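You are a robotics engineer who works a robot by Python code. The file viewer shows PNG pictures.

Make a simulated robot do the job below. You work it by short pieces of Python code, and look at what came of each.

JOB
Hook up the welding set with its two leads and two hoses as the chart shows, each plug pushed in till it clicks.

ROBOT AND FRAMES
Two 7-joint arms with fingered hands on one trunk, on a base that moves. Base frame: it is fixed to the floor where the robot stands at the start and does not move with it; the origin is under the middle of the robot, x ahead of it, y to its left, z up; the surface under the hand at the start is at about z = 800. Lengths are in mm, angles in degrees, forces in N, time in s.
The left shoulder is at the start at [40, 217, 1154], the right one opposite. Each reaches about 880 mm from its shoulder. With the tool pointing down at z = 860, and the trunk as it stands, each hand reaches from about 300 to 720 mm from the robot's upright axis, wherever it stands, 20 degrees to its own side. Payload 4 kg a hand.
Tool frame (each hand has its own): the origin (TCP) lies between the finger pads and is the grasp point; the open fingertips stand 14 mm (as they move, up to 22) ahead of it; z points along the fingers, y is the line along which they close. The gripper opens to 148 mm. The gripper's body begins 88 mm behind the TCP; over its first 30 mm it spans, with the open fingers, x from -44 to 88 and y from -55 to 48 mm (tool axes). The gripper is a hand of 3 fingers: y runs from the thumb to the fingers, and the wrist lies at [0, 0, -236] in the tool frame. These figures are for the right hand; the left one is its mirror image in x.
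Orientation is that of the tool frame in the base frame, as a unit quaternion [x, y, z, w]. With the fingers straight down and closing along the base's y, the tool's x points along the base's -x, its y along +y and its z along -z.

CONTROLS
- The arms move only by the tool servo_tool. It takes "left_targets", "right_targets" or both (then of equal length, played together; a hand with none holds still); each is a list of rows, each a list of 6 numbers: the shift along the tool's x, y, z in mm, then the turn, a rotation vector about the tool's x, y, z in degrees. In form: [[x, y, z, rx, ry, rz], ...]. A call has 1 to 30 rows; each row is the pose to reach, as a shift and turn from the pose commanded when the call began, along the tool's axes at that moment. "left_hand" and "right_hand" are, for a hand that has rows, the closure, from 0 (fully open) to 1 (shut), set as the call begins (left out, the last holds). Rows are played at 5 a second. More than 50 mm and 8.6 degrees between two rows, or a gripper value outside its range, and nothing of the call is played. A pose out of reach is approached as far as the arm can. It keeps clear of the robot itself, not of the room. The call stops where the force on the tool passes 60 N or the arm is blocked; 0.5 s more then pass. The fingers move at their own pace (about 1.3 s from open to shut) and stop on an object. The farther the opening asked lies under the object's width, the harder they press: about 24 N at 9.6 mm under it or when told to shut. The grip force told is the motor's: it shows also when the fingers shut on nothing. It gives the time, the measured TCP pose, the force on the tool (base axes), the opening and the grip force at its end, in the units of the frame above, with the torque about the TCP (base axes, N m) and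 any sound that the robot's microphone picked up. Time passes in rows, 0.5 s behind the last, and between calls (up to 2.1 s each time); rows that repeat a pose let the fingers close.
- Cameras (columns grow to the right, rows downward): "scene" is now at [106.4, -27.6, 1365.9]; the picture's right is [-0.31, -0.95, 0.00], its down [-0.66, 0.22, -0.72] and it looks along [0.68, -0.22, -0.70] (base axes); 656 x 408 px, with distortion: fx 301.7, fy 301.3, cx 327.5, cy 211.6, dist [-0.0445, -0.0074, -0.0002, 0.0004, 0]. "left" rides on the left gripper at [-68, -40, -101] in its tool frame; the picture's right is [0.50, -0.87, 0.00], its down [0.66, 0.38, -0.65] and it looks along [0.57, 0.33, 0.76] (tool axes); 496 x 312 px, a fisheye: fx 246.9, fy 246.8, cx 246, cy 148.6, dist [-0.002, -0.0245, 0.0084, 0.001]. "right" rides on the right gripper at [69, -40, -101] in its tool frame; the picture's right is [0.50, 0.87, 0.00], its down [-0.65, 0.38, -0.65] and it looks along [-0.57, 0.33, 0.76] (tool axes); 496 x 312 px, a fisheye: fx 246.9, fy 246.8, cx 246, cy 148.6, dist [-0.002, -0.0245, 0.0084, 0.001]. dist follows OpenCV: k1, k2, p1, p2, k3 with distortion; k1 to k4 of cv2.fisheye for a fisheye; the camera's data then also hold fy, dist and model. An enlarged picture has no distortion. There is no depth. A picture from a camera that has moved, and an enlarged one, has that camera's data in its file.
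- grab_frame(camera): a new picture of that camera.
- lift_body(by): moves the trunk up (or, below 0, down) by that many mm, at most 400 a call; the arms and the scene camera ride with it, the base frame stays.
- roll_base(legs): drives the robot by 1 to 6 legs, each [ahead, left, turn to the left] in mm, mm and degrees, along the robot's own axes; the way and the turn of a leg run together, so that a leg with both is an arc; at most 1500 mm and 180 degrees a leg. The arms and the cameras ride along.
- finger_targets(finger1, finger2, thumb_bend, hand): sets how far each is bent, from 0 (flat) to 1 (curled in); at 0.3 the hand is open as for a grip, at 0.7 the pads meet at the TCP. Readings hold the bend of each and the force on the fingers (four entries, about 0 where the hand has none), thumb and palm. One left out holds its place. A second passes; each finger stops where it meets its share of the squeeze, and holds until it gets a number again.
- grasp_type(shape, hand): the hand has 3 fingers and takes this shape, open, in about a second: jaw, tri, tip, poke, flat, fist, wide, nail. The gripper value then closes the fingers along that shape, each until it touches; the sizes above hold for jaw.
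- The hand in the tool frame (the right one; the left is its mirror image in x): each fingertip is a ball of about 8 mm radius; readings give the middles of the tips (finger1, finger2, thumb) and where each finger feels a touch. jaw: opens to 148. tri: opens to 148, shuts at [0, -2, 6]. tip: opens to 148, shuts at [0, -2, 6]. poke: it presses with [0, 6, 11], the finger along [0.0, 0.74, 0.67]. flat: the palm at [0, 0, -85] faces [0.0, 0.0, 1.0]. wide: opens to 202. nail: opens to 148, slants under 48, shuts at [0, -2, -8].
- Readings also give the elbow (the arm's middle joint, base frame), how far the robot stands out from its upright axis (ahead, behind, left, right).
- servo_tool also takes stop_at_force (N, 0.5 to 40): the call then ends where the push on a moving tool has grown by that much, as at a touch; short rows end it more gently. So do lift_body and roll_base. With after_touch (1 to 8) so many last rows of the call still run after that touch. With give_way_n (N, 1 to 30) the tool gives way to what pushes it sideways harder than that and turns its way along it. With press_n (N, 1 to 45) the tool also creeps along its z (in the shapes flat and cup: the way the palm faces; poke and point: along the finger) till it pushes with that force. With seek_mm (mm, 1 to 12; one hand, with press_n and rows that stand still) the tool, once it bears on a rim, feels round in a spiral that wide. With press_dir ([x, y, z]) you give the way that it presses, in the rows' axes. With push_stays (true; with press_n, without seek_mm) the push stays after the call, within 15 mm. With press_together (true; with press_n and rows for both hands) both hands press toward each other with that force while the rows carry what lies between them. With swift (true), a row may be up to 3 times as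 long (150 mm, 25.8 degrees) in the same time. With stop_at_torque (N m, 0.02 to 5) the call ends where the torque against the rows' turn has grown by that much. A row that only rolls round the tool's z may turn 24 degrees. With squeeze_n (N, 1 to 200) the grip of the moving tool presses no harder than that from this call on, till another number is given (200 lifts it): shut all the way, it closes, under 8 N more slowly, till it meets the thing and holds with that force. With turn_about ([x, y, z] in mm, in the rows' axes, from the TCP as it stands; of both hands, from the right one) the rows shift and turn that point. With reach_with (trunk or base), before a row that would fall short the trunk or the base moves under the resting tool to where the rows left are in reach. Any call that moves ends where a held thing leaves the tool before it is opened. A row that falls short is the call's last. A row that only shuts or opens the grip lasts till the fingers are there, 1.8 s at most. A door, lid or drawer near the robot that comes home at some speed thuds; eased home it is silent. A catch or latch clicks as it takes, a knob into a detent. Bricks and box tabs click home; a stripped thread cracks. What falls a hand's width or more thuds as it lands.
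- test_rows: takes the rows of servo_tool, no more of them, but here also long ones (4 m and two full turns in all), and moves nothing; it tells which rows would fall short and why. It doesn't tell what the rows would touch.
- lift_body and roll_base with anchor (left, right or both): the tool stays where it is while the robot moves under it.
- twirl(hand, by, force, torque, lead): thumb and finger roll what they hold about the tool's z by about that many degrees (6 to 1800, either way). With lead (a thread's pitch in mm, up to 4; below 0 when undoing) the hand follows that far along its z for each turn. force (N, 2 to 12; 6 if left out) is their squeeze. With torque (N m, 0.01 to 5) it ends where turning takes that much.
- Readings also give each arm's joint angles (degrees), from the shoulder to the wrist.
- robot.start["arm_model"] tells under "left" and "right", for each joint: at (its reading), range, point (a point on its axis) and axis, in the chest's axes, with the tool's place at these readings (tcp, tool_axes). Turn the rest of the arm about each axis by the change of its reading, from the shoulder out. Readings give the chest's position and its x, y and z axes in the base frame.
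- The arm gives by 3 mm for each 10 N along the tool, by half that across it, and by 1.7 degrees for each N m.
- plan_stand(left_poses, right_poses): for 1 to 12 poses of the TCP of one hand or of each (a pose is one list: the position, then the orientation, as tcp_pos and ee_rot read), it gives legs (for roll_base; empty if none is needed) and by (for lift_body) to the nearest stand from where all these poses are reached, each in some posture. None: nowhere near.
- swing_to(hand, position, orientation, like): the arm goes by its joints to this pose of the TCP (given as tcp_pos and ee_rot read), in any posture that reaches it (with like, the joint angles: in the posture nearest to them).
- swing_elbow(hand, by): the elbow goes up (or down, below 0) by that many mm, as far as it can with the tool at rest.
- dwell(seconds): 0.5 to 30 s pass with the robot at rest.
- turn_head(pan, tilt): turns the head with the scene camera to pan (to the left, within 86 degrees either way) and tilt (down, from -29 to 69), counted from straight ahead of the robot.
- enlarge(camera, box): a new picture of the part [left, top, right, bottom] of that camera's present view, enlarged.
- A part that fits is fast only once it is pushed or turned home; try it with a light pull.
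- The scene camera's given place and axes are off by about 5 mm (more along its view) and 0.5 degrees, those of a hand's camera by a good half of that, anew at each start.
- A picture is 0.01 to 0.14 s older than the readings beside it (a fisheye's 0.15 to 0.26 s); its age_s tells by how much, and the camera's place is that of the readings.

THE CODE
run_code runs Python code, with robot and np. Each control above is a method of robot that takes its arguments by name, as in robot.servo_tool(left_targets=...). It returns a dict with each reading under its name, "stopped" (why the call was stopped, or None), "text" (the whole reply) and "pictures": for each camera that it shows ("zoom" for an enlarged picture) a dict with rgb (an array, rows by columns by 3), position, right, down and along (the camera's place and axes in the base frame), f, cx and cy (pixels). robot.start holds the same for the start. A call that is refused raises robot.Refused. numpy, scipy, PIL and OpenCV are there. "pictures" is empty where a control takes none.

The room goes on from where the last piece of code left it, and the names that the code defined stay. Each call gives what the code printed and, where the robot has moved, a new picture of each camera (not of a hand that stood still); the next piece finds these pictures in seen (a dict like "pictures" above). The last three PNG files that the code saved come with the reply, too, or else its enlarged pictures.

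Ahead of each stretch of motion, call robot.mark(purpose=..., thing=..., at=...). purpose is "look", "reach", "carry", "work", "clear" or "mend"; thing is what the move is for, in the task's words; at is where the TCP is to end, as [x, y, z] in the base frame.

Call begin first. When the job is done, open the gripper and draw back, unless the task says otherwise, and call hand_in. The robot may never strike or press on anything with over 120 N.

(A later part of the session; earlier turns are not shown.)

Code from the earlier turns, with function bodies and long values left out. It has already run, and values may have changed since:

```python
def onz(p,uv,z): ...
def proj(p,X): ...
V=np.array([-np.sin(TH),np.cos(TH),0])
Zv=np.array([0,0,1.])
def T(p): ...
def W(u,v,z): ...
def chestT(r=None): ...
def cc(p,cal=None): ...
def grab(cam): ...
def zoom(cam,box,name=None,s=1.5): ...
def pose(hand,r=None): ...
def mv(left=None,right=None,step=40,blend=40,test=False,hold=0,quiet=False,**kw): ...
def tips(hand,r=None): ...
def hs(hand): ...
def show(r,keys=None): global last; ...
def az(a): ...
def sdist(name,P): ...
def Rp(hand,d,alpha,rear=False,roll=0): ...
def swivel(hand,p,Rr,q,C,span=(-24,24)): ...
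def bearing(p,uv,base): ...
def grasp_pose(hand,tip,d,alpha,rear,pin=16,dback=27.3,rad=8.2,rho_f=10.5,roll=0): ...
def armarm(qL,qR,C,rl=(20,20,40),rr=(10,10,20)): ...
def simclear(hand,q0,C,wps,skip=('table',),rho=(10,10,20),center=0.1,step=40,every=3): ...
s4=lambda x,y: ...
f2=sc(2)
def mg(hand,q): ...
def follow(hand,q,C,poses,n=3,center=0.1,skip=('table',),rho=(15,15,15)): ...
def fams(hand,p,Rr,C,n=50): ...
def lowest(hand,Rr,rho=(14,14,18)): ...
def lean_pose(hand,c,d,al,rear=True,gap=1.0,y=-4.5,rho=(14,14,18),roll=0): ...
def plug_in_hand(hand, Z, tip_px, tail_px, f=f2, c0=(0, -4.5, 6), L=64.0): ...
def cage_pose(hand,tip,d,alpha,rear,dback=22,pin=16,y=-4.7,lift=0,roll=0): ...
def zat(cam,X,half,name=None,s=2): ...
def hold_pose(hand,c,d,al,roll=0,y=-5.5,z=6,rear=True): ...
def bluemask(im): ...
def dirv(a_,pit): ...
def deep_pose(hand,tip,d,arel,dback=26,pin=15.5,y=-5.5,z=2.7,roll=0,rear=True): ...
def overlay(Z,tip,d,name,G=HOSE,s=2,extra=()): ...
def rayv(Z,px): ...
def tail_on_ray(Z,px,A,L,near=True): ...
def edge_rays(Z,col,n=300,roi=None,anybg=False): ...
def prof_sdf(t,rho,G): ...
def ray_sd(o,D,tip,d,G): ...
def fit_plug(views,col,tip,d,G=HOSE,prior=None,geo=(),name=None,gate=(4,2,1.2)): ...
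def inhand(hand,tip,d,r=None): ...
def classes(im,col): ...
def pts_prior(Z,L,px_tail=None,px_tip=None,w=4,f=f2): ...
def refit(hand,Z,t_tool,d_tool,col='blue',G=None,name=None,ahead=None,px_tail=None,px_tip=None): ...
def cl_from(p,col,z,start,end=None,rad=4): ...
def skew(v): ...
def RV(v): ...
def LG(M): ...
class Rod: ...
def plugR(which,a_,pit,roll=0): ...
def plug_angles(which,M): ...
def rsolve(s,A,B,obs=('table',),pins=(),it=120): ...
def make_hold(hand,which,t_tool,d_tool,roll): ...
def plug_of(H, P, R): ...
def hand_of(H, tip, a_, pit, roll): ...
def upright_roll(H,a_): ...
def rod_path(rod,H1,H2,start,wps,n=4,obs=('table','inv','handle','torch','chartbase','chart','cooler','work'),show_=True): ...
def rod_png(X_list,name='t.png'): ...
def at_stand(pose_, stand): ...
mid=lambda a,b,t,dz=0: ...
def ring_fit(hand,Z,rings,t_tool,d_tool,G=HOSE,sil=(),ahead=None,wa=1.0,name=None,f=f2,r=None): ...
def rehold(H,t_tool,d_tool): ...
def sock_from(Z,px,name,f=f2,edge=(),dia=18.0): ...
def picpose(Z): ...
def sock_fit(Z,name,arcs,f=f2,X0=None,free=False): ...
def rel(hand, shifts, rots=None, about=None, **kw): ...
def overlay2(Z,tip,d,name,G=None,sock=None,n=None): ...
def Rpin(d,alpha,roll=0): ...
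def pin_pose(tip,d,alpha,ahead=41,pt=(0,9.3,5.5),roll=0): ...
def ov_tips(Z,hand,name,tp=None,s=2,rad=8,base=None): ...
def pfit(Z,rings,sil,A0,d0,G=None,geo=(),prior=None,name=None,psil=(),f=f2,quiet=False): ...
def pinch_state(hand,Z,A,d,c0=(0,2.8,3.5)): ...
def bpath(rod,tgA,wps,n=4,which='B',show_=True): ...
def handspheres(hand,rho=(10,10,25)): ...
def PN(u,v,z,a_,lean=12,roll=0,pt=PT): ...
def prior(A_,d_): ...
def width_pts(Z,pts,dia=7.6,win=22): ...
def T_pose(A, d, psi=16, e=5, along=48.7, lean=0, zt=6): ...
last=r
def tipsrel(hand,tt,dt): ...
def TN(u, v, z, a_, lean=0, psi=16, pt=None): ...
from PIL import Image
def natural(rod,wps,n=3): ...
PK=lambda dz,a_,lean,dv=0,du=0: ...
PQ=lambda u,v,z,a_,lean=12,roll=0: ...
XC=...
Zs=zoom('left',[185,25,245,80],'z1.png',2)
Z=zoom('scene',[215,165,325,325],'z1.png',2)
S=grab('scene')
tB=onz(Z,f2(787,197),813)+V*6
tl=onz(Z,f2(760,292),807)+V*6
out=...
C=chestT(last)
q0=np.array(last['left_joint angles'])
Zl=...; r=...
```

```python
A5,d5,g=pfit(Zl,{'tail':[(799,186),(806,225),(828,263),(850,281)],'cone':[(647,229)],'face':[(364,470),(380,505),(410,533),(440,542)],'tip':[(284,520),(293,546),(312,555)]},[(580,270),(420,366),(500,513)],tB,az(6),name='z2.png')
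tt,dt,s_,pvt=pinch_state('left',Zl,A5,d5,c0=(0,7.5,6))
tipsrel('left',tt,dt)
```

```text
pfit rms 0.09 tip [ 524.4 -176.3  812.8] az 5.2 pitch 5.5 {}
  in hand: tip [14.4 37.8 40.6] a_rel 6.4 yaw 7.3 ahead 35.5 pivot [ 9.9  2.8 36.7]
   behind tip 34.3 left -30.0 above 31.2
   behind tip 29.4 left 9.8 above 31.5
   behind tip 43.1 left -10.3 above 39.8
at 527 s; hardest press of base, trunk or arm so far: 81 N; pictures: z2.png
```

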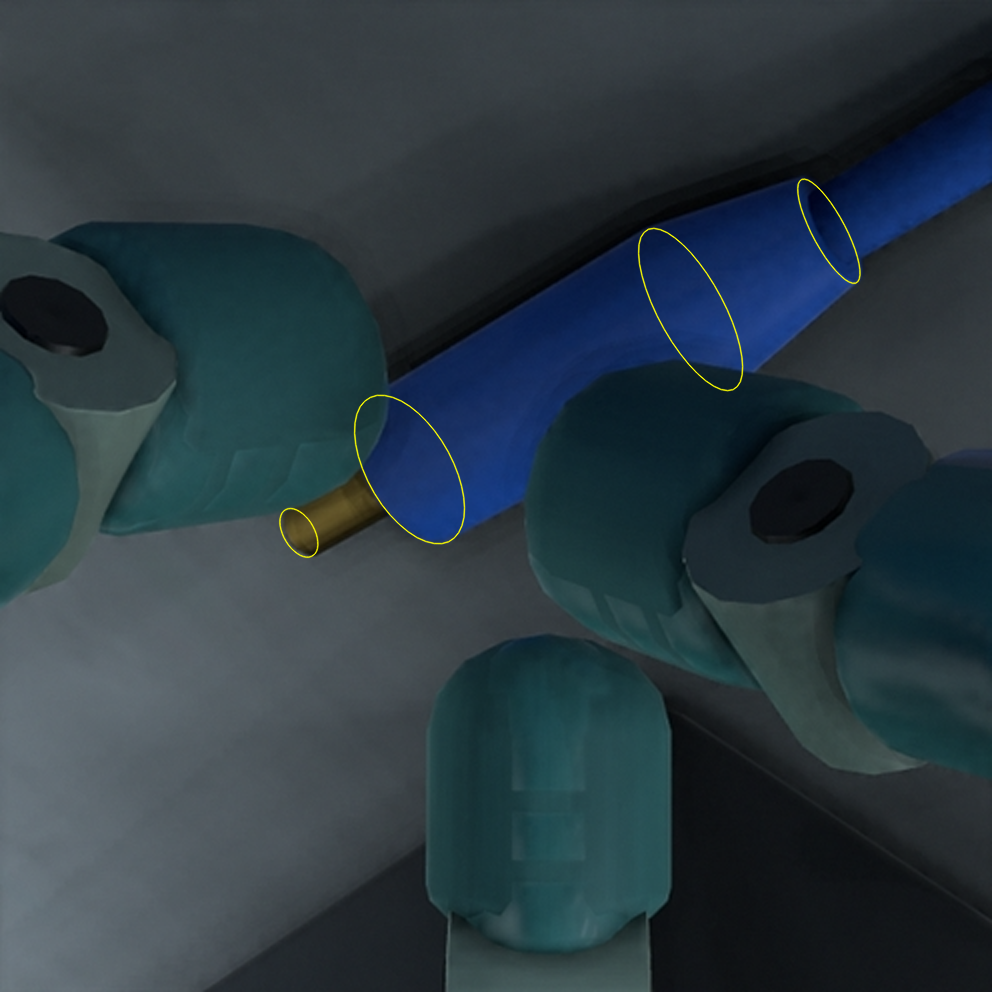

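```python
P,R=pose('left')
pcw=P+R.apply(tt-dt*39.5); ab=P+R.apply([0.5,7.5,6]); dlt=pcw-ab+Zv*1.6; print(T(dlt))
r=rel('left',[dlt*np.array([min(1,2*f),min(1,2*f),f]) for f in (.2,.4,.6,.78,.92,1,1)],rots=[Zv*4*f for f in (.4,.8,1,1,1,1,1)],about=ab,stop_at_force=2)
print([T(t) for t in tips('left')])
Zl=zoom('left',[175,80,305,190],'z1.png',2)
```

```text
[ -1.8   9.1 -29.7]
moved [ -1.6   7.5 -29.7] | None | heard None | F [0.3 0.4 0.3]
   left w 15.6 F 0.0 bend [0.63, 0.62, 0.87] ff [0.0, 0.0, 0.0, 0.0, 0.0, 0.1] tips [[-19.3, 11.2, 5.8], [20.8, 11.0, 6.1], [-0.2, 17.2, -17.4]] force [0.3 0.4 0.3] tq [-0.02, 0.0, 0.01]
[array([ 488.1, -201. ,  812.1]), array([ 486.7, -160.9,  811.8]), array([ 488.6, -181.9,  836.1])]
at 529 s; hardest press of base, trunk or arm so far: 81 N; pictures: scene, left, z1.png
```

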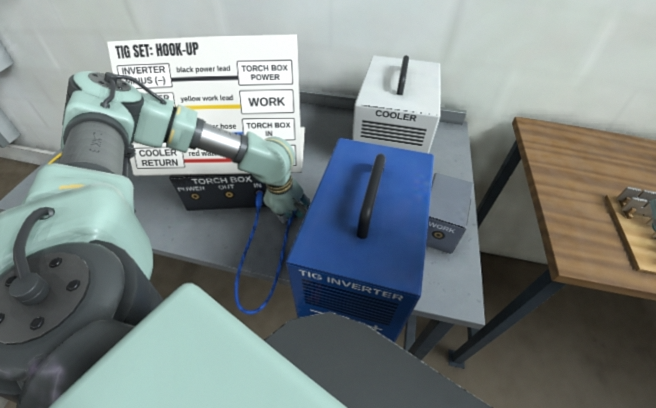

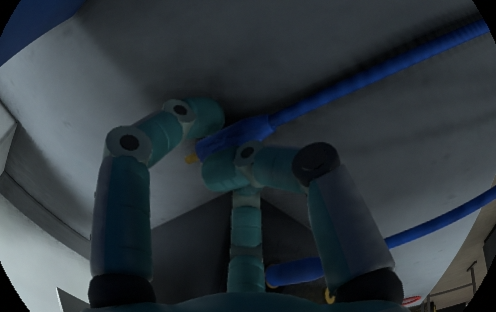

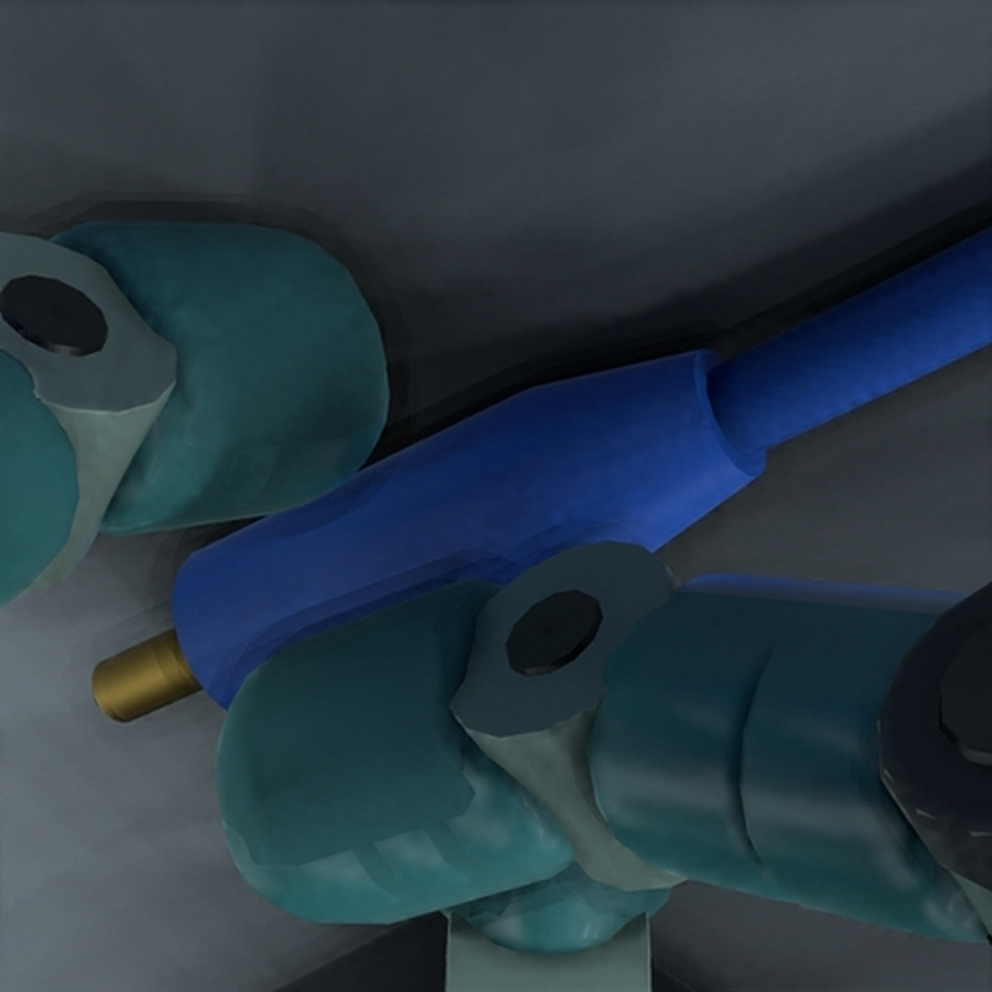

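```python
A5,d5,g=pfit(Zl,{'tail':[(696,360),(702,410),(725,455),(750,476)],'cone':[(523,391)],'face':[(174,600),(190,660),(215,698)],'tip':[(93,682),(103,710),(123,721)]},[(450,424),(240,528)],A5,d5)
tt,dt,s_,pvt=pinch_state('left',Zl,A5,d5,c0=(0,7.5,6)); tipsrel('left',tt,dt)
r=robot.finger_targets(finger1=0.69,finger2=0.69,hand='left'); show(r); hs('left')
r=rel('left',[Zv*0]*5,press_n=7,press_dir=-Zv); print([T(t) for t in tips('left')])
r=robot.finger_targets(finger1=0.80,finger2=0.80,hand='left'); show(r); hs('left')
robot.mark(purpose='carry',thing='blue hose plug',at=[float(x) for x in PQ(672,-345,863,0)[0]])
r=rel('left',[W(0,0,5),W(-2,-2,13),W(-5,-5,25),W(-5,-5,25)])
Zl=zoom('left',[175,80,305,190],'z1.png',2); print(last['time_s'])
```

```text
pfit rms 0.08 tip [ 524.8 -175.5  813.1] az 5.0 pitch 5.6 {}
  in hand: tip [ 4.6 46.9 12.7] a_rel 6.0 yaw 3.2 ahead 40.1 pivot [2.4 7.1 8.6]
   behind tip 37.5 left -21.9 above 3.1
   behind tip 35.5 left 18.2 above 3.0
   behind tip 32.9 left -3.1 above 26.9
t 529.8 stopped: None | base [ -90. -431.] -19.5 | L [ 474.8 -182.9  816.7] F [ 0.9 -0.8  2.7] | R [ 287.5 -733.8 1199. ] F [-0.2  0.5  0.3]
   left w 15.5 F 10.2 bend [0.67, 0.65, 0.89] ff [9.5, 11.4, 0.1, 0.0, 0.0, 0.1] tips [[-12.6, 4.3, 7.3], [14.4, 4.7, 8.8], [-0.2, 17.2, -17.4]] force [ 0.9 -0.8  2.7] tq [0.02, -0.05, 0.0]
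moved [-0.1  1.4  0.7] | stopped in row 5 (left hand): the held thing left the tool; the commanded pose is now the measured one | heard None | F [ 0.3 -0.3  5.1]
   left w 12.6 F 10.5 bend [0.66, 0.65, 0.87] ff [8.8, 11.2, 0.0, 0.0, 0.0, 0.1] tips [[-11.2, 8.8, 6.6], [14.5, 3.6, 8.6], [0.0, 16.5, -15.5]] force [ 0.  -1.4  2.6] tq [0.03, -0.01, 0.01]
[array([ 485. , -192.3,  812.7]), array([ 479.5, -166.8,  809.8]), array([ 487.5, -181.2,  836. ])]
t 532.5 stopped: None | base [ -90. -431.] -19.5 | L [ 475.6 -181.3  816.4] F [ 1.3 -1.5  2.9] | R [ 286.4 -735.2 1198.1] F [ 0.7  0.2 -0.6]
   left w 16.1 F 10.2 bend [0.69, 0.66, 0.9] ff [9.1, 11.7, 0.0, 0.0, 0.0, 0.0] tips [[-10.5, 2.0, 5.6], [15.4, 2.6, 7.9], [-0.4, 16.9, -19.0]] force [ 1.3 -1.5  2.9] tq [0.04, -0.07, -0.02]
moved [-5.7 -4.6 24.4] | None | heard None | F [0.1 0.7 0.5]
   left w 16.1 F 7.6 bend [0.69, 0.66, 0.9] ff [8.0, 8.0, 0.0, 0.0, 0.1, 0.0] tips [[-10.5, 2.0, 5.6], [15.3, 2.8, 7.5], [-0.4, 16.9, -19.0]] force [0.1 0.7 0.5] tq [0.0, 0.02, -0.01]
533.8
at 534 s; hardest press of base, trunk or arm so far: 81 N; pictures: scene, left, z1.png
```

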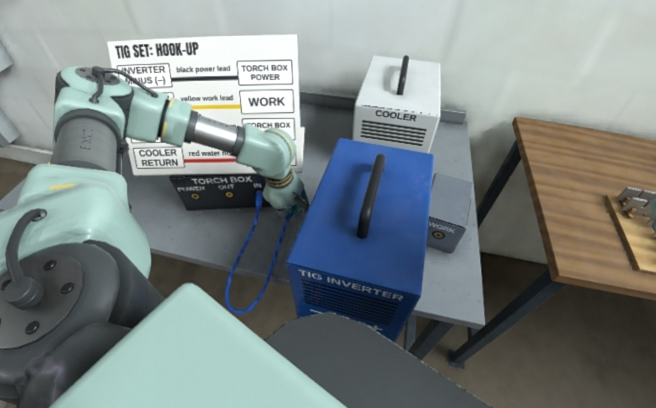

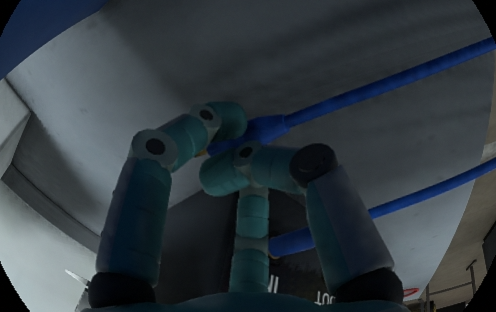

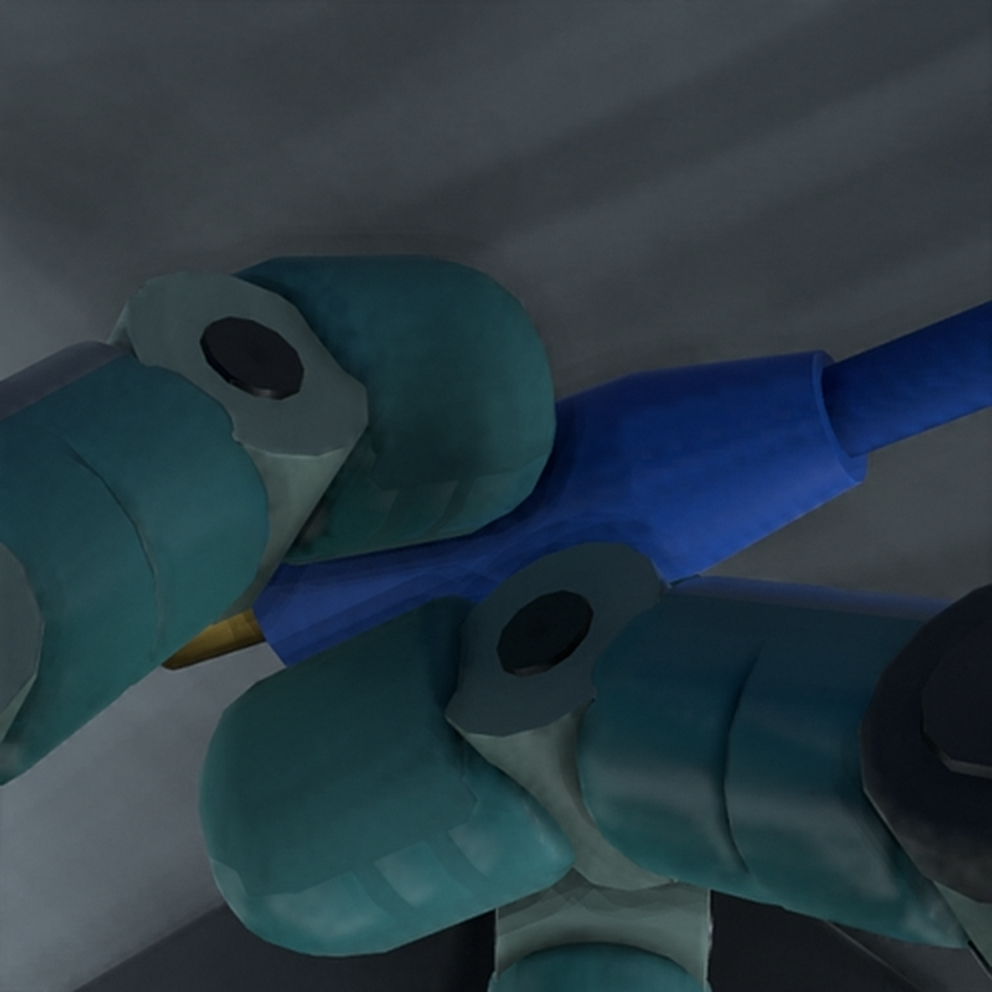

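```python
Za=Zl
r=robot.dwell(seconds=4); show(r); hs('left')
Zb=zoom('left',[175,80,305,190],'z2.png',2)
a=Za['rgb'].astype(float); b=Zb['rgb'].astype(float)
im=np.dstack([a[...,2],b[...,2],b[...,2]]); Image.fromarray(np.clip(im*1.6,0,255).astype(np.uint8)).resize((992,992),Image.LANCZOS).save('z3.png')
```

```text
t 538.1 stopped: None | base [ -90. -431.] -19.5 | L [ 470.  -186.   840.7] F [-0.4 -0.  -0.3] | R [ 287.1 -734.4 1198.5] F [-0.7  0.7  0.7]
   left w 16.1 F 8.0 bend [0.69, 0.66, 0.9] ff [8.0, 8.0, 0.0, 0.0, 0.1, 0.1] tips [[-10.5, 2.0, 5.6], [15.3, 2.8, 7.5], [-0.4, 16.9, -19.0]] force [-0.4 -0.  -0.3] tq [0.03, -0.03, 0.0]
at 538 s; hardest press of base, trunk or arm so far: 81 N; pictures: scene, z2.png, z3.png
```

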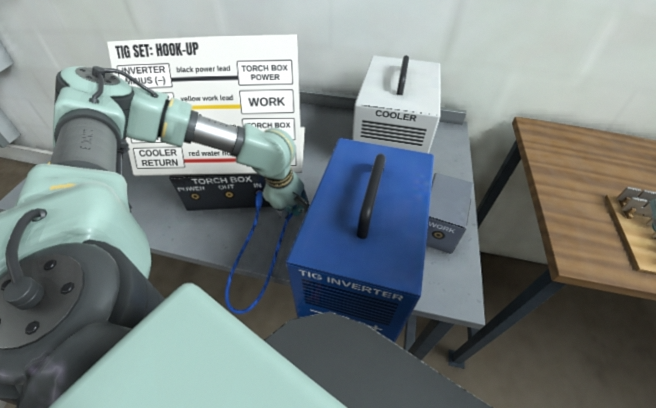

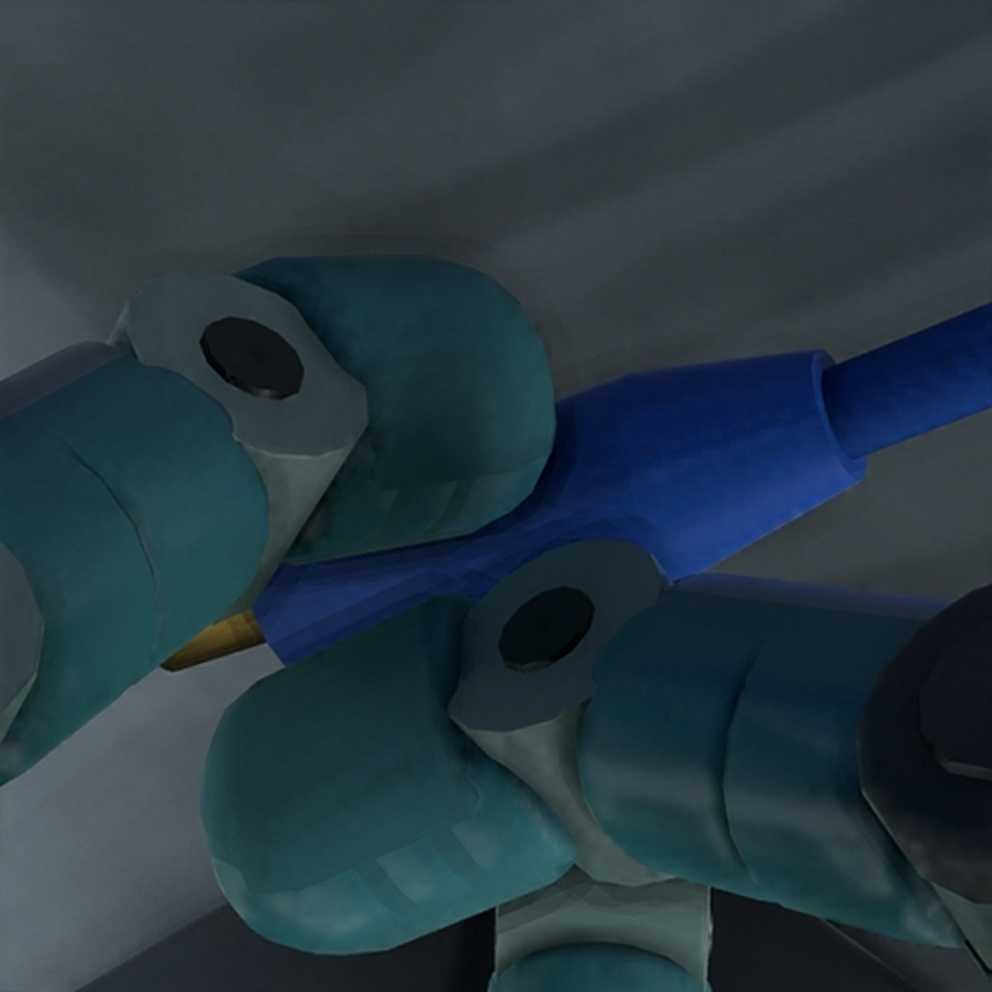

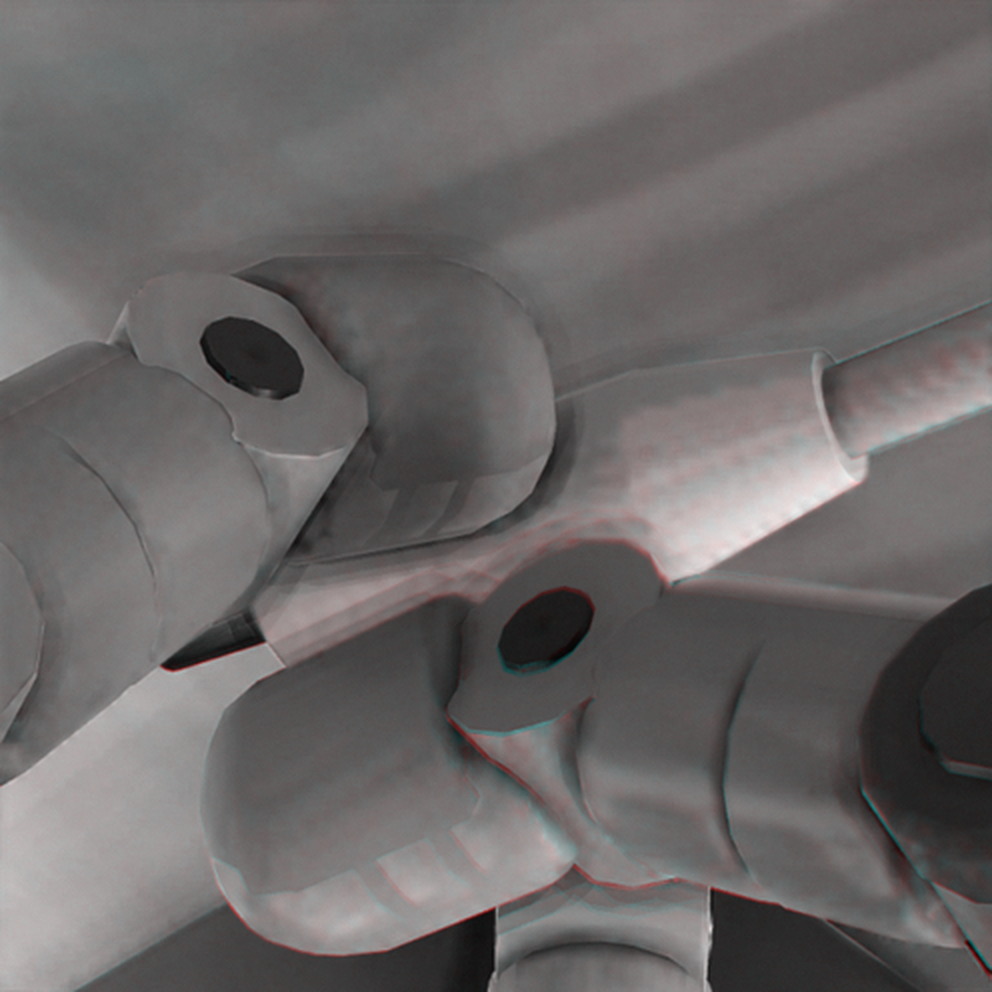

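```python
P,R=pose('left')
A7,d7,g=pfit(Zb,{'tail':[(812,362),(816,410),(832,455),(855,483),(818,351)],'cone':[(637,371),(682,580)],'face':[(252,608),(265,640),(285,666)],'tip':[(163,665),(175,671)]},[(570,397)],P+R.apply([3,40,10]),R.apply([0,1,0.1]),psil=[(215,661),(255,646)],name='z3.png')
tt,dt,s_,pvt=pinch_state('left',Zb,A7,d7,c0=(2.4,2.4,6.5)); tipsrel('left',tt,dt)
ov_tips(Zb,'left','z2.png',base='z3.png')
```

```text
pfit rms 0.68 tip [ 511.2 -180.5  838.9] az 6.2 pitch 4.3 {}
  in hand: tip [ 5.9 38.4  8.9] a_rel 7.5 yaw 4.3 ahead 36.2 pivot [3.2 2.6 4.2]
   behind tip 37.7 left -13.6 above -1.6
   behind tip 34.7 left 12.1 above -3.2
   behind tip 25.4 left -4.7 above 24.8
at 538 s; hardest press of base, trunk or arm so far: 81 N; pictures: z3.png, z2.png
```

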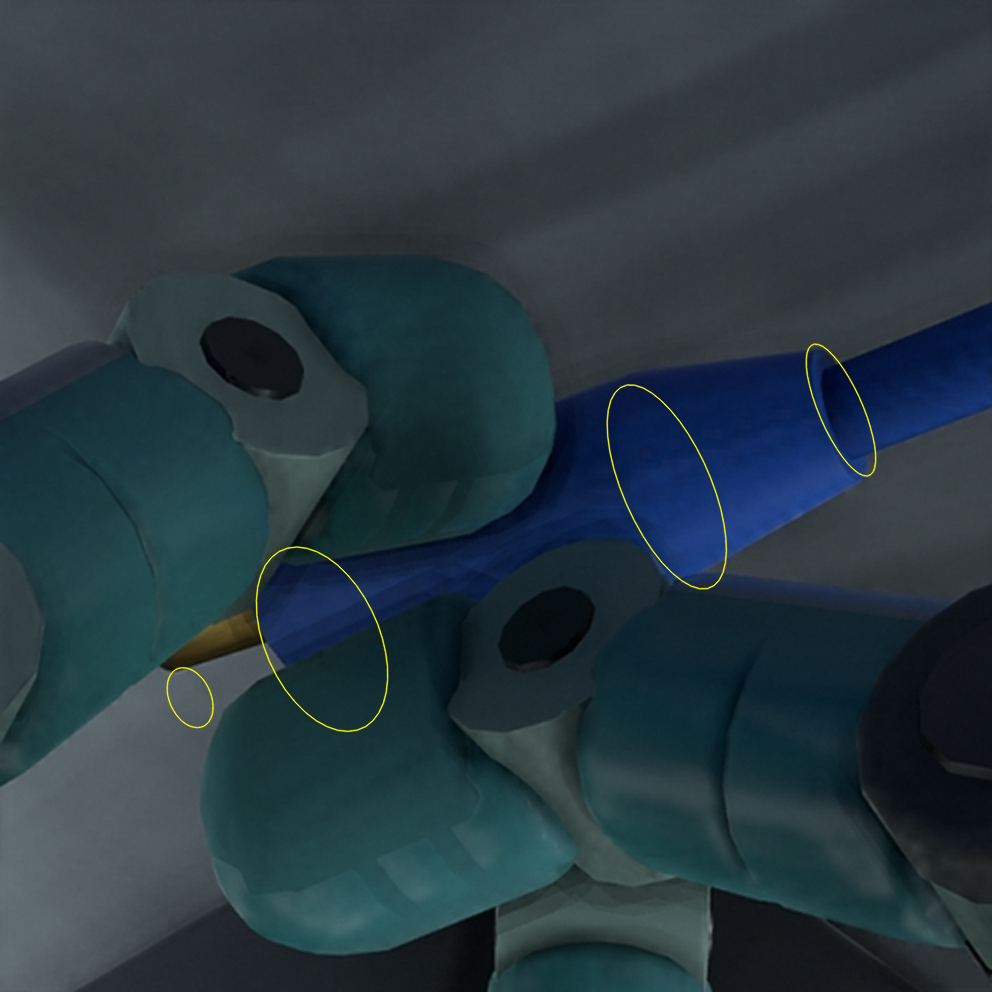

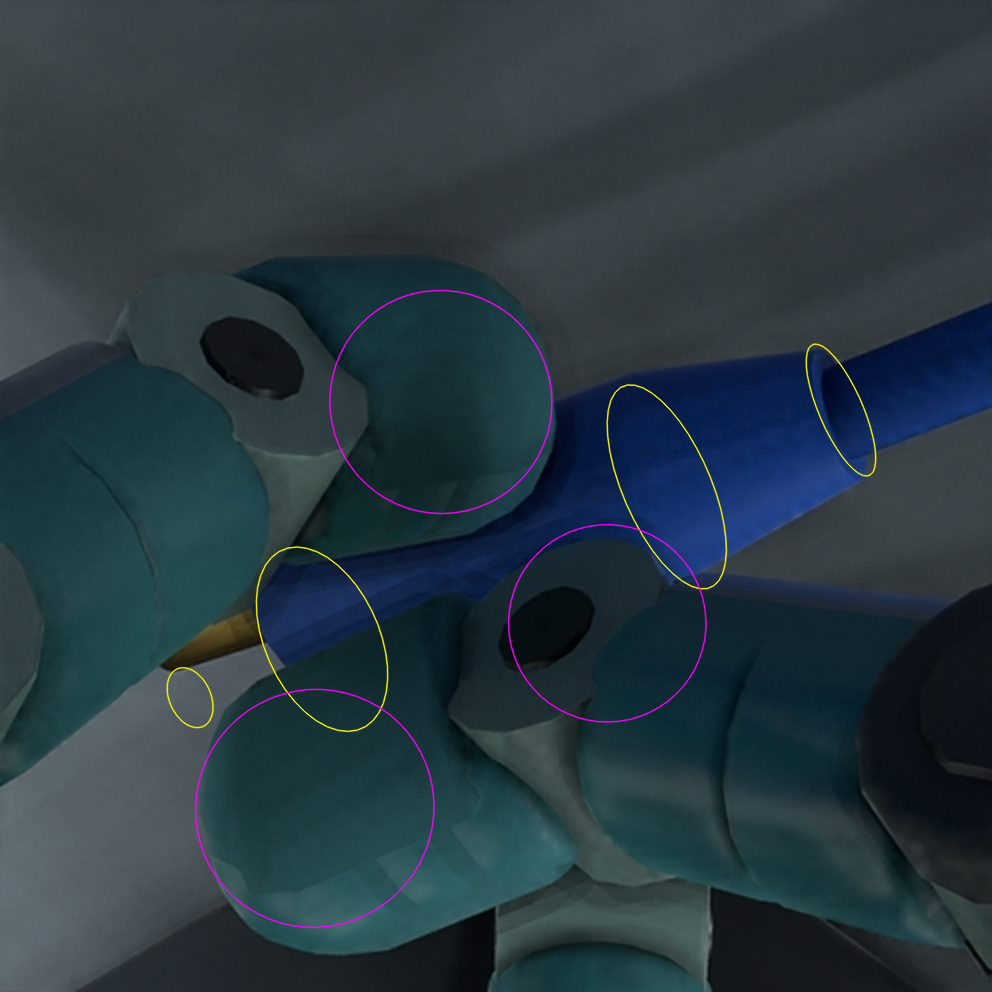

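```python
A7,d7,g=pfit(Zb,{'tail':[(812,362),(816,410),(832,455),(855,483),(818,351)],'cone':[(637,371),(682,580)],'face':[(252,608),(265,640),(285,666)],'tip':[(163,665),(175,671)]},[(570,397)],P+R.apply([-1,39,12]),R.apply([-0.06,1,0.12]),psil=[(215,661),(255,646)],name='z3.png')
tt,dt,s_,pvt=pinch_state('left',Zb,A7,d7,c0=(2.4,2.4,6.5)); tipsrel('left',tt,dt)
```

```text
pfit rms 0.08 tip [ 512.5 -183.9  835.1] az 1.5 pitch 2.2 {}
  in hand: tip [ 2.5 38.9 12.8] a_rel 9.6 yaw -0.4 ahead 37.0 pivot [2.7 2.4 6.7]
   behind tip 37.5 left -13.2 above 1.0
   behind tip 36.5 left 12.6 above -0.8
   behind tip 27.0 left -3.0 above 27.7
at 538 s; hardest press of base, trunk or arm so far: 81 N; pictures: z3.png
```

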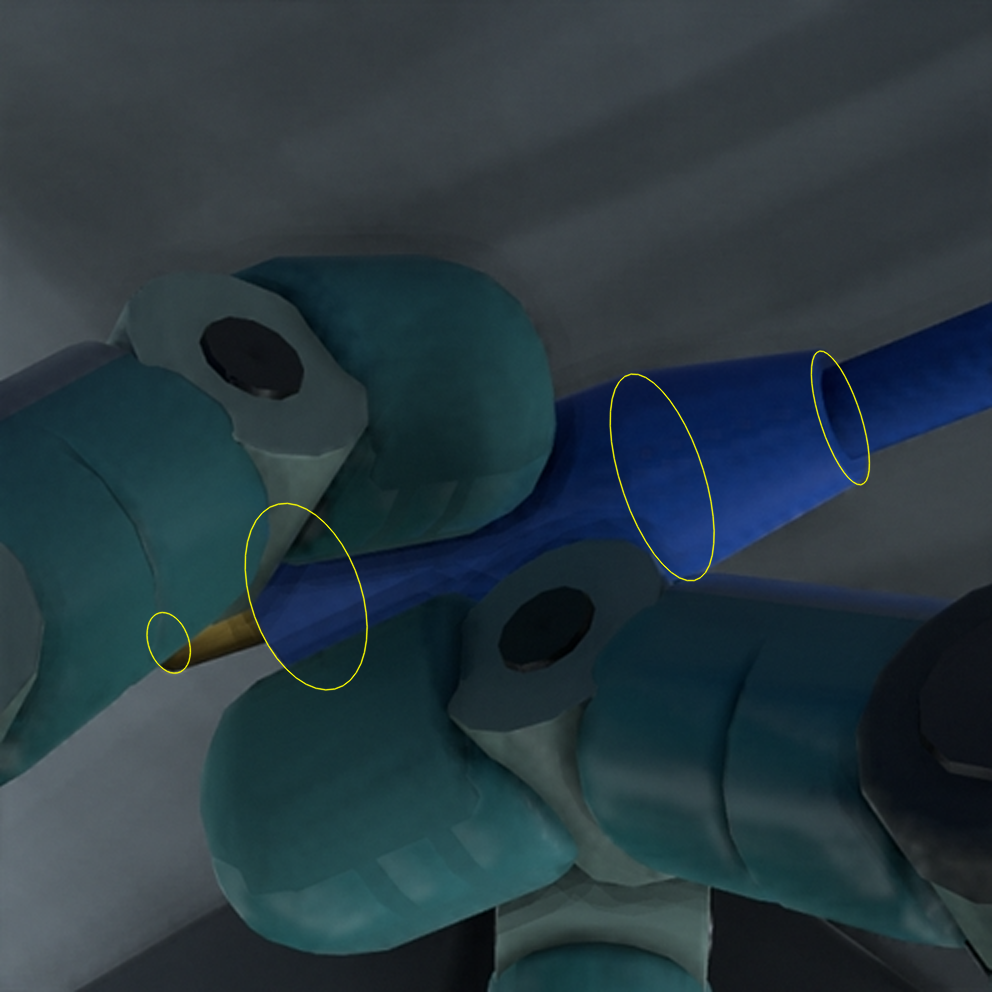

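```python
r=robot.finger_targets(finger1=0.695,finger2=0.695,hand='left'); show(r); hs('left')
Zc=zoom('left',[175,80,305,190],'z1.png',2)
```

```text
t 538.9 stopped: None | base [ -90. -431.] -19.5 | L [ 470.  -186.   840.7] F [-0.2 -0.5 -0.4] | R [ 287.1 -734.4 1198.5] F [ 0.3 -0.1  0.6]
   left w 17.8 F 10.0 bend [0.63, 0.66, 0.87] ff [10.3, 10.2, 0.0, 0.0, 0.0, 0.0] tips [[-14.9, 12.2, 8.8], [11.5, 11.3, 7.9], [-0.2, 16.5, -20.2]] force [-0.2 -0.5 -0.4] tq [-0.03, 0.0, -0.03]
at 539 s; hardest press of base, trunk or arm so far: 81 N; pictures: scene, z1.png
```

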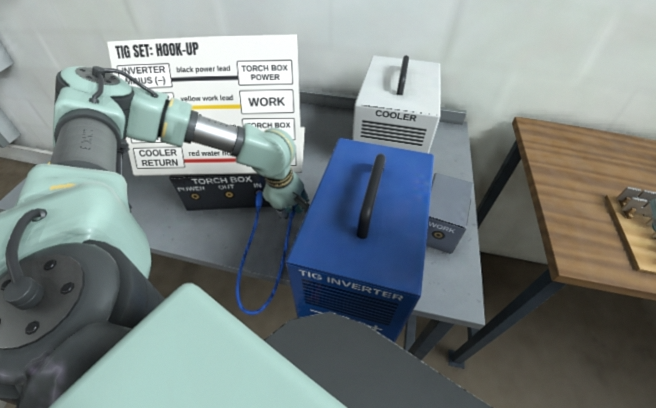

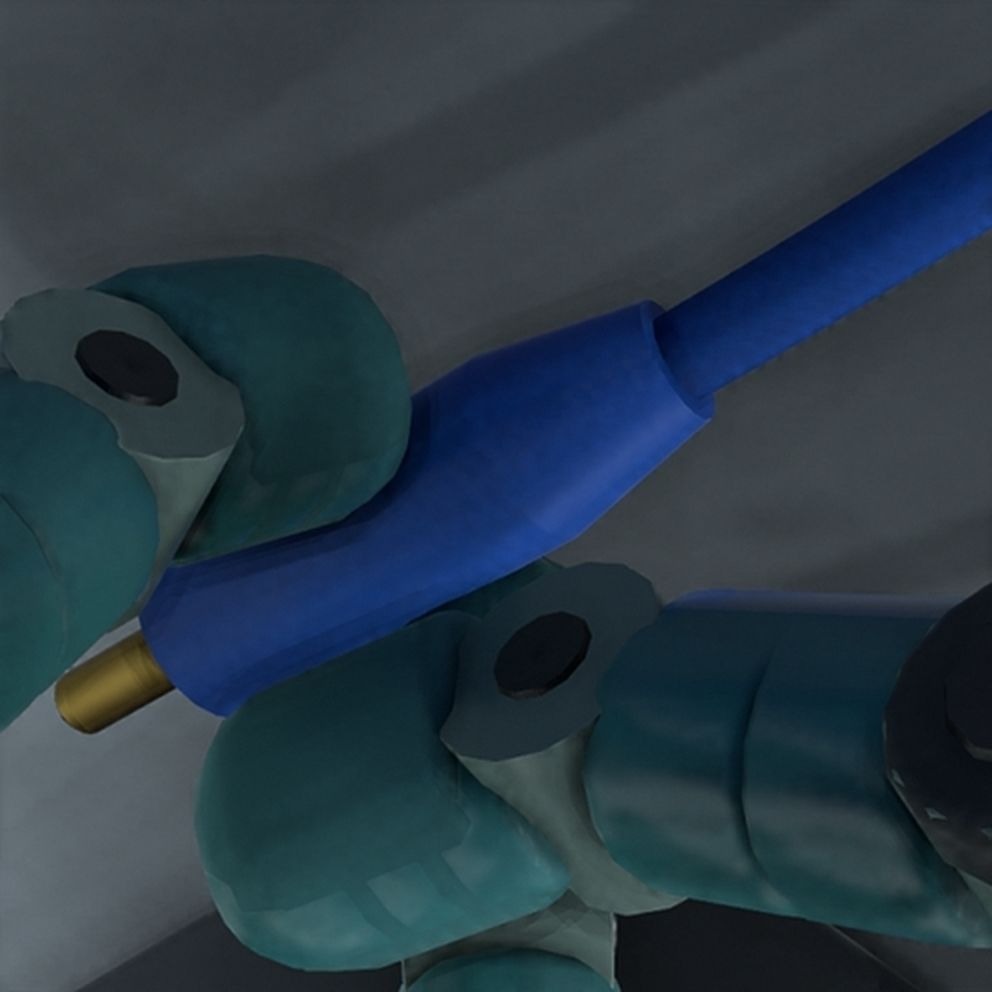

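```python
for k in range(3):
    r=robot.dwell(seconds=0.5); globals()['last']=r; print(r['time_s'],r['stopped']); hs('left')
print(r['text'])
Zd=zoom('left',[175,80,305,190],'z1.png',2)
```

```text
539.4 None
   left w 17.7 F 10.4 bend [0.63, 0.66, 0.89] ff [10.3, 10.3, 0.0, 0.0, 0.0, 0.0] tips [[-14.9, 12.2, 8.8], [11.5, 11.3, 7.9], [0.2, 16.4, -19.2]] force [-0.6  0.2 -0.2] tq [-0.04, 0.02, -0.01]
539.9 None
   left w 17.7 F 10.3 bend [0.63, 0.66, 0.86] ff [10.3, 10.2, 0.0, 0.1, 0.1, 0.0] tips [[-14.9, 12.2, 8.8], [11.5, 11.3, 7.9], [0.2, 16.4, -19.2]] force [-0.4 -0.2 -0.7] tq [0.02, 0.03, 0.01]
540.4 None
   left w 17.5 F 10.1 bend [0.63, 0.66, 0.85] ff [10.2, 10.2, 0.0, 0.0, 0.1, 0.1] tips [[-14.9, 12.2, 8.8], [11.5, 11.3, 7.9], [0.2, 16.4, -19.2]] force [-0.6  1.1 -0.6] tq [0.01, -0.02, 0.0]
time_s: 540.4
left_tcp_pos: [392.3, -318.7, 840.7]
left_ee_rot: [0.793, 0.6, 0.064, 0.083]
left_contact_force: [-0.2, 1.2, -0.6]
left_mean force: [-0.1, 0.05, -0.38]
left_torque: [0.01, -0.02, 0.0]
left_grip_width: 17.5
left_grip_force: 10.1
left_shape: fingers
left_bend: [0.63, 0.66, 0.85]
left_finger forces: [10.2, 10.2, 0.0, 0.0, 0.1, 0.1]
left_fingertips: [[-14.9, 12.2, 8.8], [11.5, 11.3, 7.9], [0.2, 16.4, -19.2]]
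left_touch: [[-9.0, 11.1, 11.1], [5.6, 11.1, 9.0], -]
left_joint angles: [88.9, 67.5, -120.9, 108.6, 82.6, -65.7, 91.2]
left_elbow: [277.9, -73.4, 1218.9]
right_tcp_pos: [53.0, -786.7, 1198.5]
right_ee_rot: [0.596, 0.781, -0.068, 0.174]
right_contact_force: [0.0, -0.1, 0.1]
right_mean force: [-0.04, -0.31, -0.05]
right_torque: [0.02, 0.01, 0.04]
right_grip_width: 0.1
right_grip_force: 16.1
right_shape: jaw
right_bend: [0.71, 0.71, 0.7]
right_finger forces: [0.0, 0.0, 0.0, 0.0, 0.1, 0.0]
right_fingertips: [[4.7, 2.4, 5.9], [-4.6, 3.0, 6.4], [-0.1, -7.1, 5.4]]
right_joint angles: [112.0, 34.5, -80.7, 118.2, -134.8, 134.3, 160.2]
right_elbow: [-192.1, -901.1, 1358.8]
trunk travel left (down, up): [-406.0, 100.0]
robot x, y, heading: [-215.7, -384.3, -37.0]
stands out: [493.0, 276.0, 621.0, 464.0]
chest position: [-209.9, -385.1, 1234.7]
chest axes: [[0.7942, -0.6077, -0.004], [0.6077, 0.7942, -0.0011], [0.0038, -0.0015, 1.0]]
head pan, tilt: [34.9, 49.9]
hardest press of base, trunk or arm so far: 81 N
stops so far: 1
at 540 s; hardest press of base, trunk or arm so far: 81 N; pictures: scene, z1.png
```

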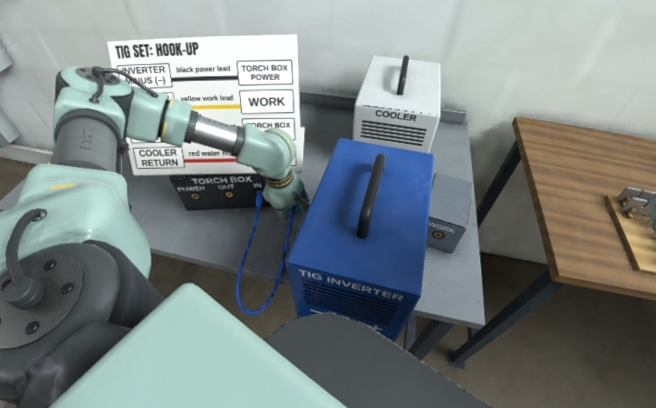

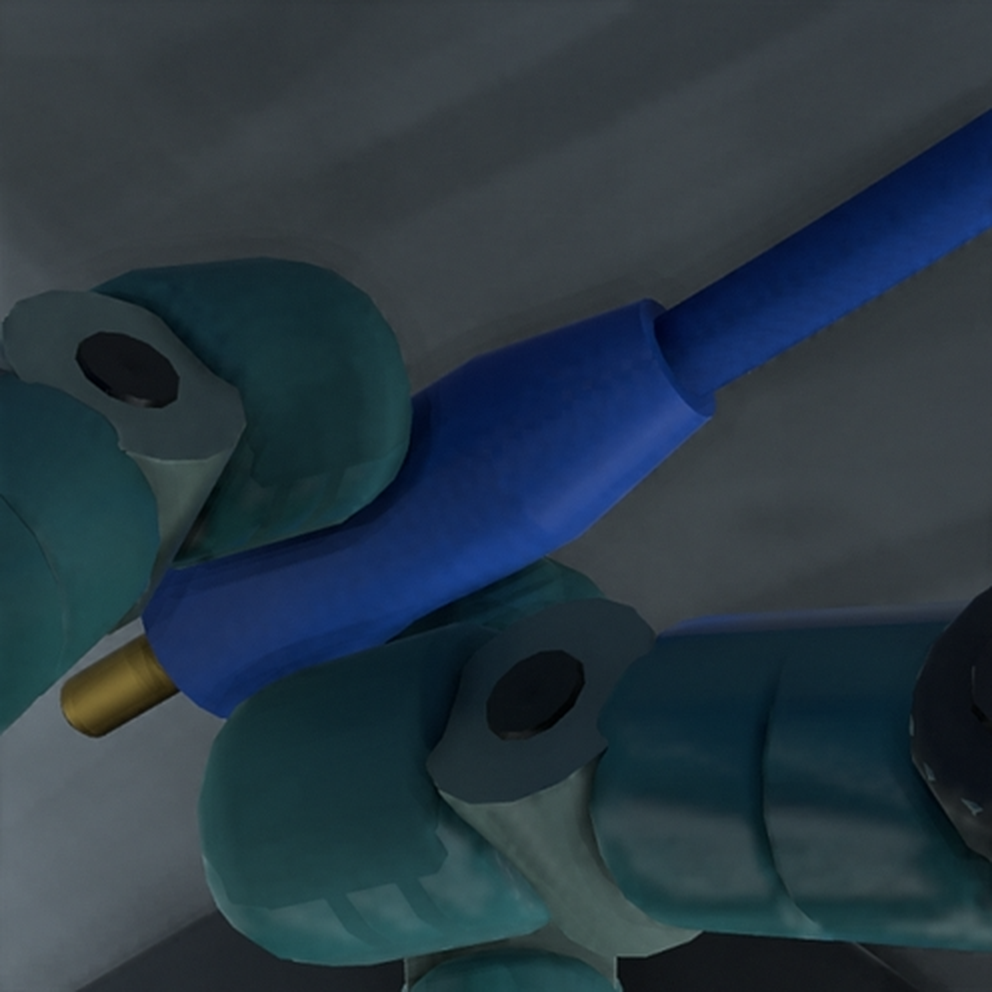

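```python
P,R=pose('left')
A7,d7,g=pfit(Zd,{'tail':[(640,310),(648,355),(672,398),(698,418),(648,299)],'cone':[(475,358),(575,540)],'face':[(143,620),(160,668),(190,703),(222,716)],'tip':[(61,698),(72,725),(95,738)]},[(435,381),(500,580)],P+R.apply([2,48,14]),R.apply([0.08,1,0.12]),name='z3.png')
tt,dt,s_,pvt=pinch_state('left',Zd,A7,d7,c0=(-1.7,11.7,8.3)); tipsrel('left',tt,dt)
def hs(hand):
    print('  ',hand,'bend',last[hand+'_bend'],'ff',last[hand+'_finger forces'][:5],'tips',last[hand+'_fingertips'],'touch',last.get(hand+'_touch'),'force',T(last[hand+'_contact_force']),'tq',T(np.array(last[hand+'_torque'])*1000))
hs('left')
```

```text
pfit rms 0.15 tip [ 522.2 -182.4  839.2] az 7.9 pitch 10.7 {}
  in hand: tip [ 3.8 49.2 10.9] a_rel 1.1 yaw 6.0 ahead 37.9 pivot [-0.2 11.5 10.2]
   behind tip 38.7 left -14.7 above 1.4
   behind tip 36.9 left 11.7 above 2.3
   behind tip 33.5 left -0.1 above 29.5
   left bend [0.63, 0.66, 0.85] ff [10.2, 10.2, 0.0, 0.0, 0.1] tips [[-14.9, 12.2, 8.8], [11.5, 11.3, 7.9], [0.2, 16.4, -19.2]] touch [[-9.0, 11.1, 11.1], [5.6, 11.1, 9.0], None] force [-0.6  1.1 -0.6] tq [ 15.6 -16.1   0. ]
at 540 s; hardest press of base, trunk or arm so far: 81 N; pictures: z3.png
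```

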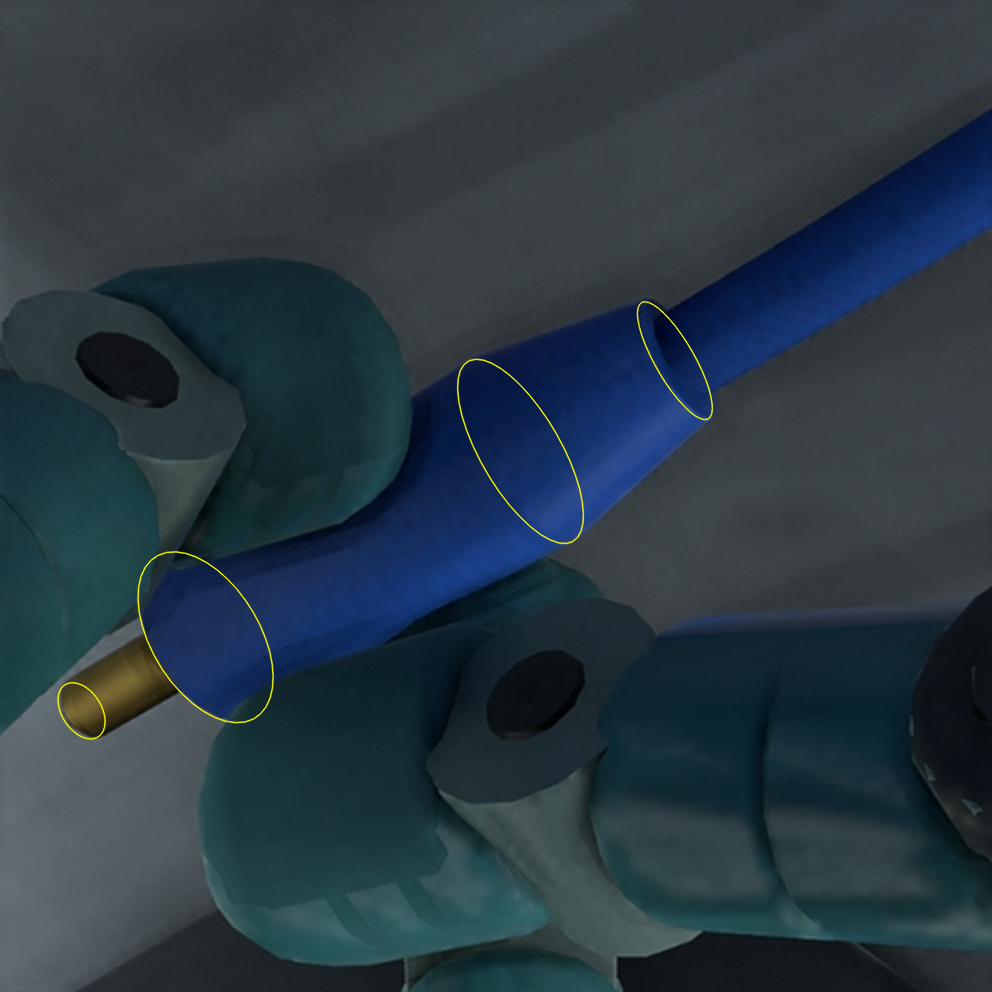

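```python
robot.mark(purpose='mend',thing='blue hose plug',at=[float(x) for x in pose('left')[0]-Zv*24])
r=rel('left',[Zv*-8,Zv*-16,Zv*-21])
r=rel('left',[Zv*0]*6,press_n=17,press_dir=-Zv); print([T(t) for t in tips('left')])
r=rel('left',[Zv*4,Zv*10])
r=robot.finger_targets(finger1=0.80,finger2=0.80,hand='left'); show(r); hs('left')
Zl=zoom('left',[175,80,305,190],'z1.png',2)
```

```text
moved [ -0.3   0.3 -19.2] | None | heard None | F [ 0.4 -0.6 -0.5]
   left bend [0.63, 0.66, 0.86] ff [10.4, 10.2, 0.0, 0.0, 0.0] tips [[-13.8, 12.2, 9.1], [11.5, 11.3, 7.9], [0.2, 16.4, -19.2]] touch [[-8.8, 10.6, 11.5], [5.4, 11.1, 9.3], None] force [ 0.4 -0.6 -0.5] tq [ 12.5  -6.5 -10. ]
moved [ 4.9 -3.7 -5.8] | stopped in row 6 (left hand): the held thing left the tool; the commanded pose is now the measured one | heard None | F [ 1.4  0.  11.7]
   left bend [0.66, 0.65, 0.89] ff [7.1, 10.4, 0.0, 0.0, 0.0] tips [[-10.4, 11.6, 6.9], [15.6, 5.1, 7.9], [-0.4, 17.0, -17.7]] touch [[-4.7, 8.9, 7.5], [13.0, 5.3, 11.4], None] force [-0.6 -1.5  3.5] tq [ 50.2 -26.1 -50. ]
[array([ 487.7, -199.4,  811.5]), array([ 480.9, -173.5,  809.2]), array([ 487.2, -189.5,  836.8])]
moved [-1.4  1.   7.5] | None | heard None | F [-0.2  0.   0.2]
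   left bend [0.66, 0.64, 0.91] ff [5.7, 5.8, 0.0, 0.1, 0.0] tips [[-10.0, 10.1, 6.8], [16.5, 6.5, 8.9], [0.0, 17.2, -19.5]] touch [[-4.9, 8.9, 7.7], [11.2, 7.0, 8.9], None] force [-0.2  0.   0.2] tq [ 15.6 -16.1   0. ]
t 545.6 stopped: None | base [ -90. -431.] -19.5 | L [ 473.3 -186.8  825. ] F [ 0.6  0.2 -0.9] | R [ 287.1 -734.4 1198.5] F [-0.   0.1 -0.6]
   left bend [0.68, 0.66, 0.9] ff [7.5, 7.6, 0.0, 0.1, 0.0] tips [[-11.0, 3.6, 5.4], [14.9, 3.6, 8.1], [-0.2, 17.6, -16.0]] touch [[-5.0, 4.1, 7.1], [10.3, 3.6, 9.0], None] force [ 0.6  0.2 -0.9] tq [ -9.5  -3.  -10. ]
at 546 s; hardest press of base, trunk or arm so far: 81 N; pictures: scene, left, z1.png
```

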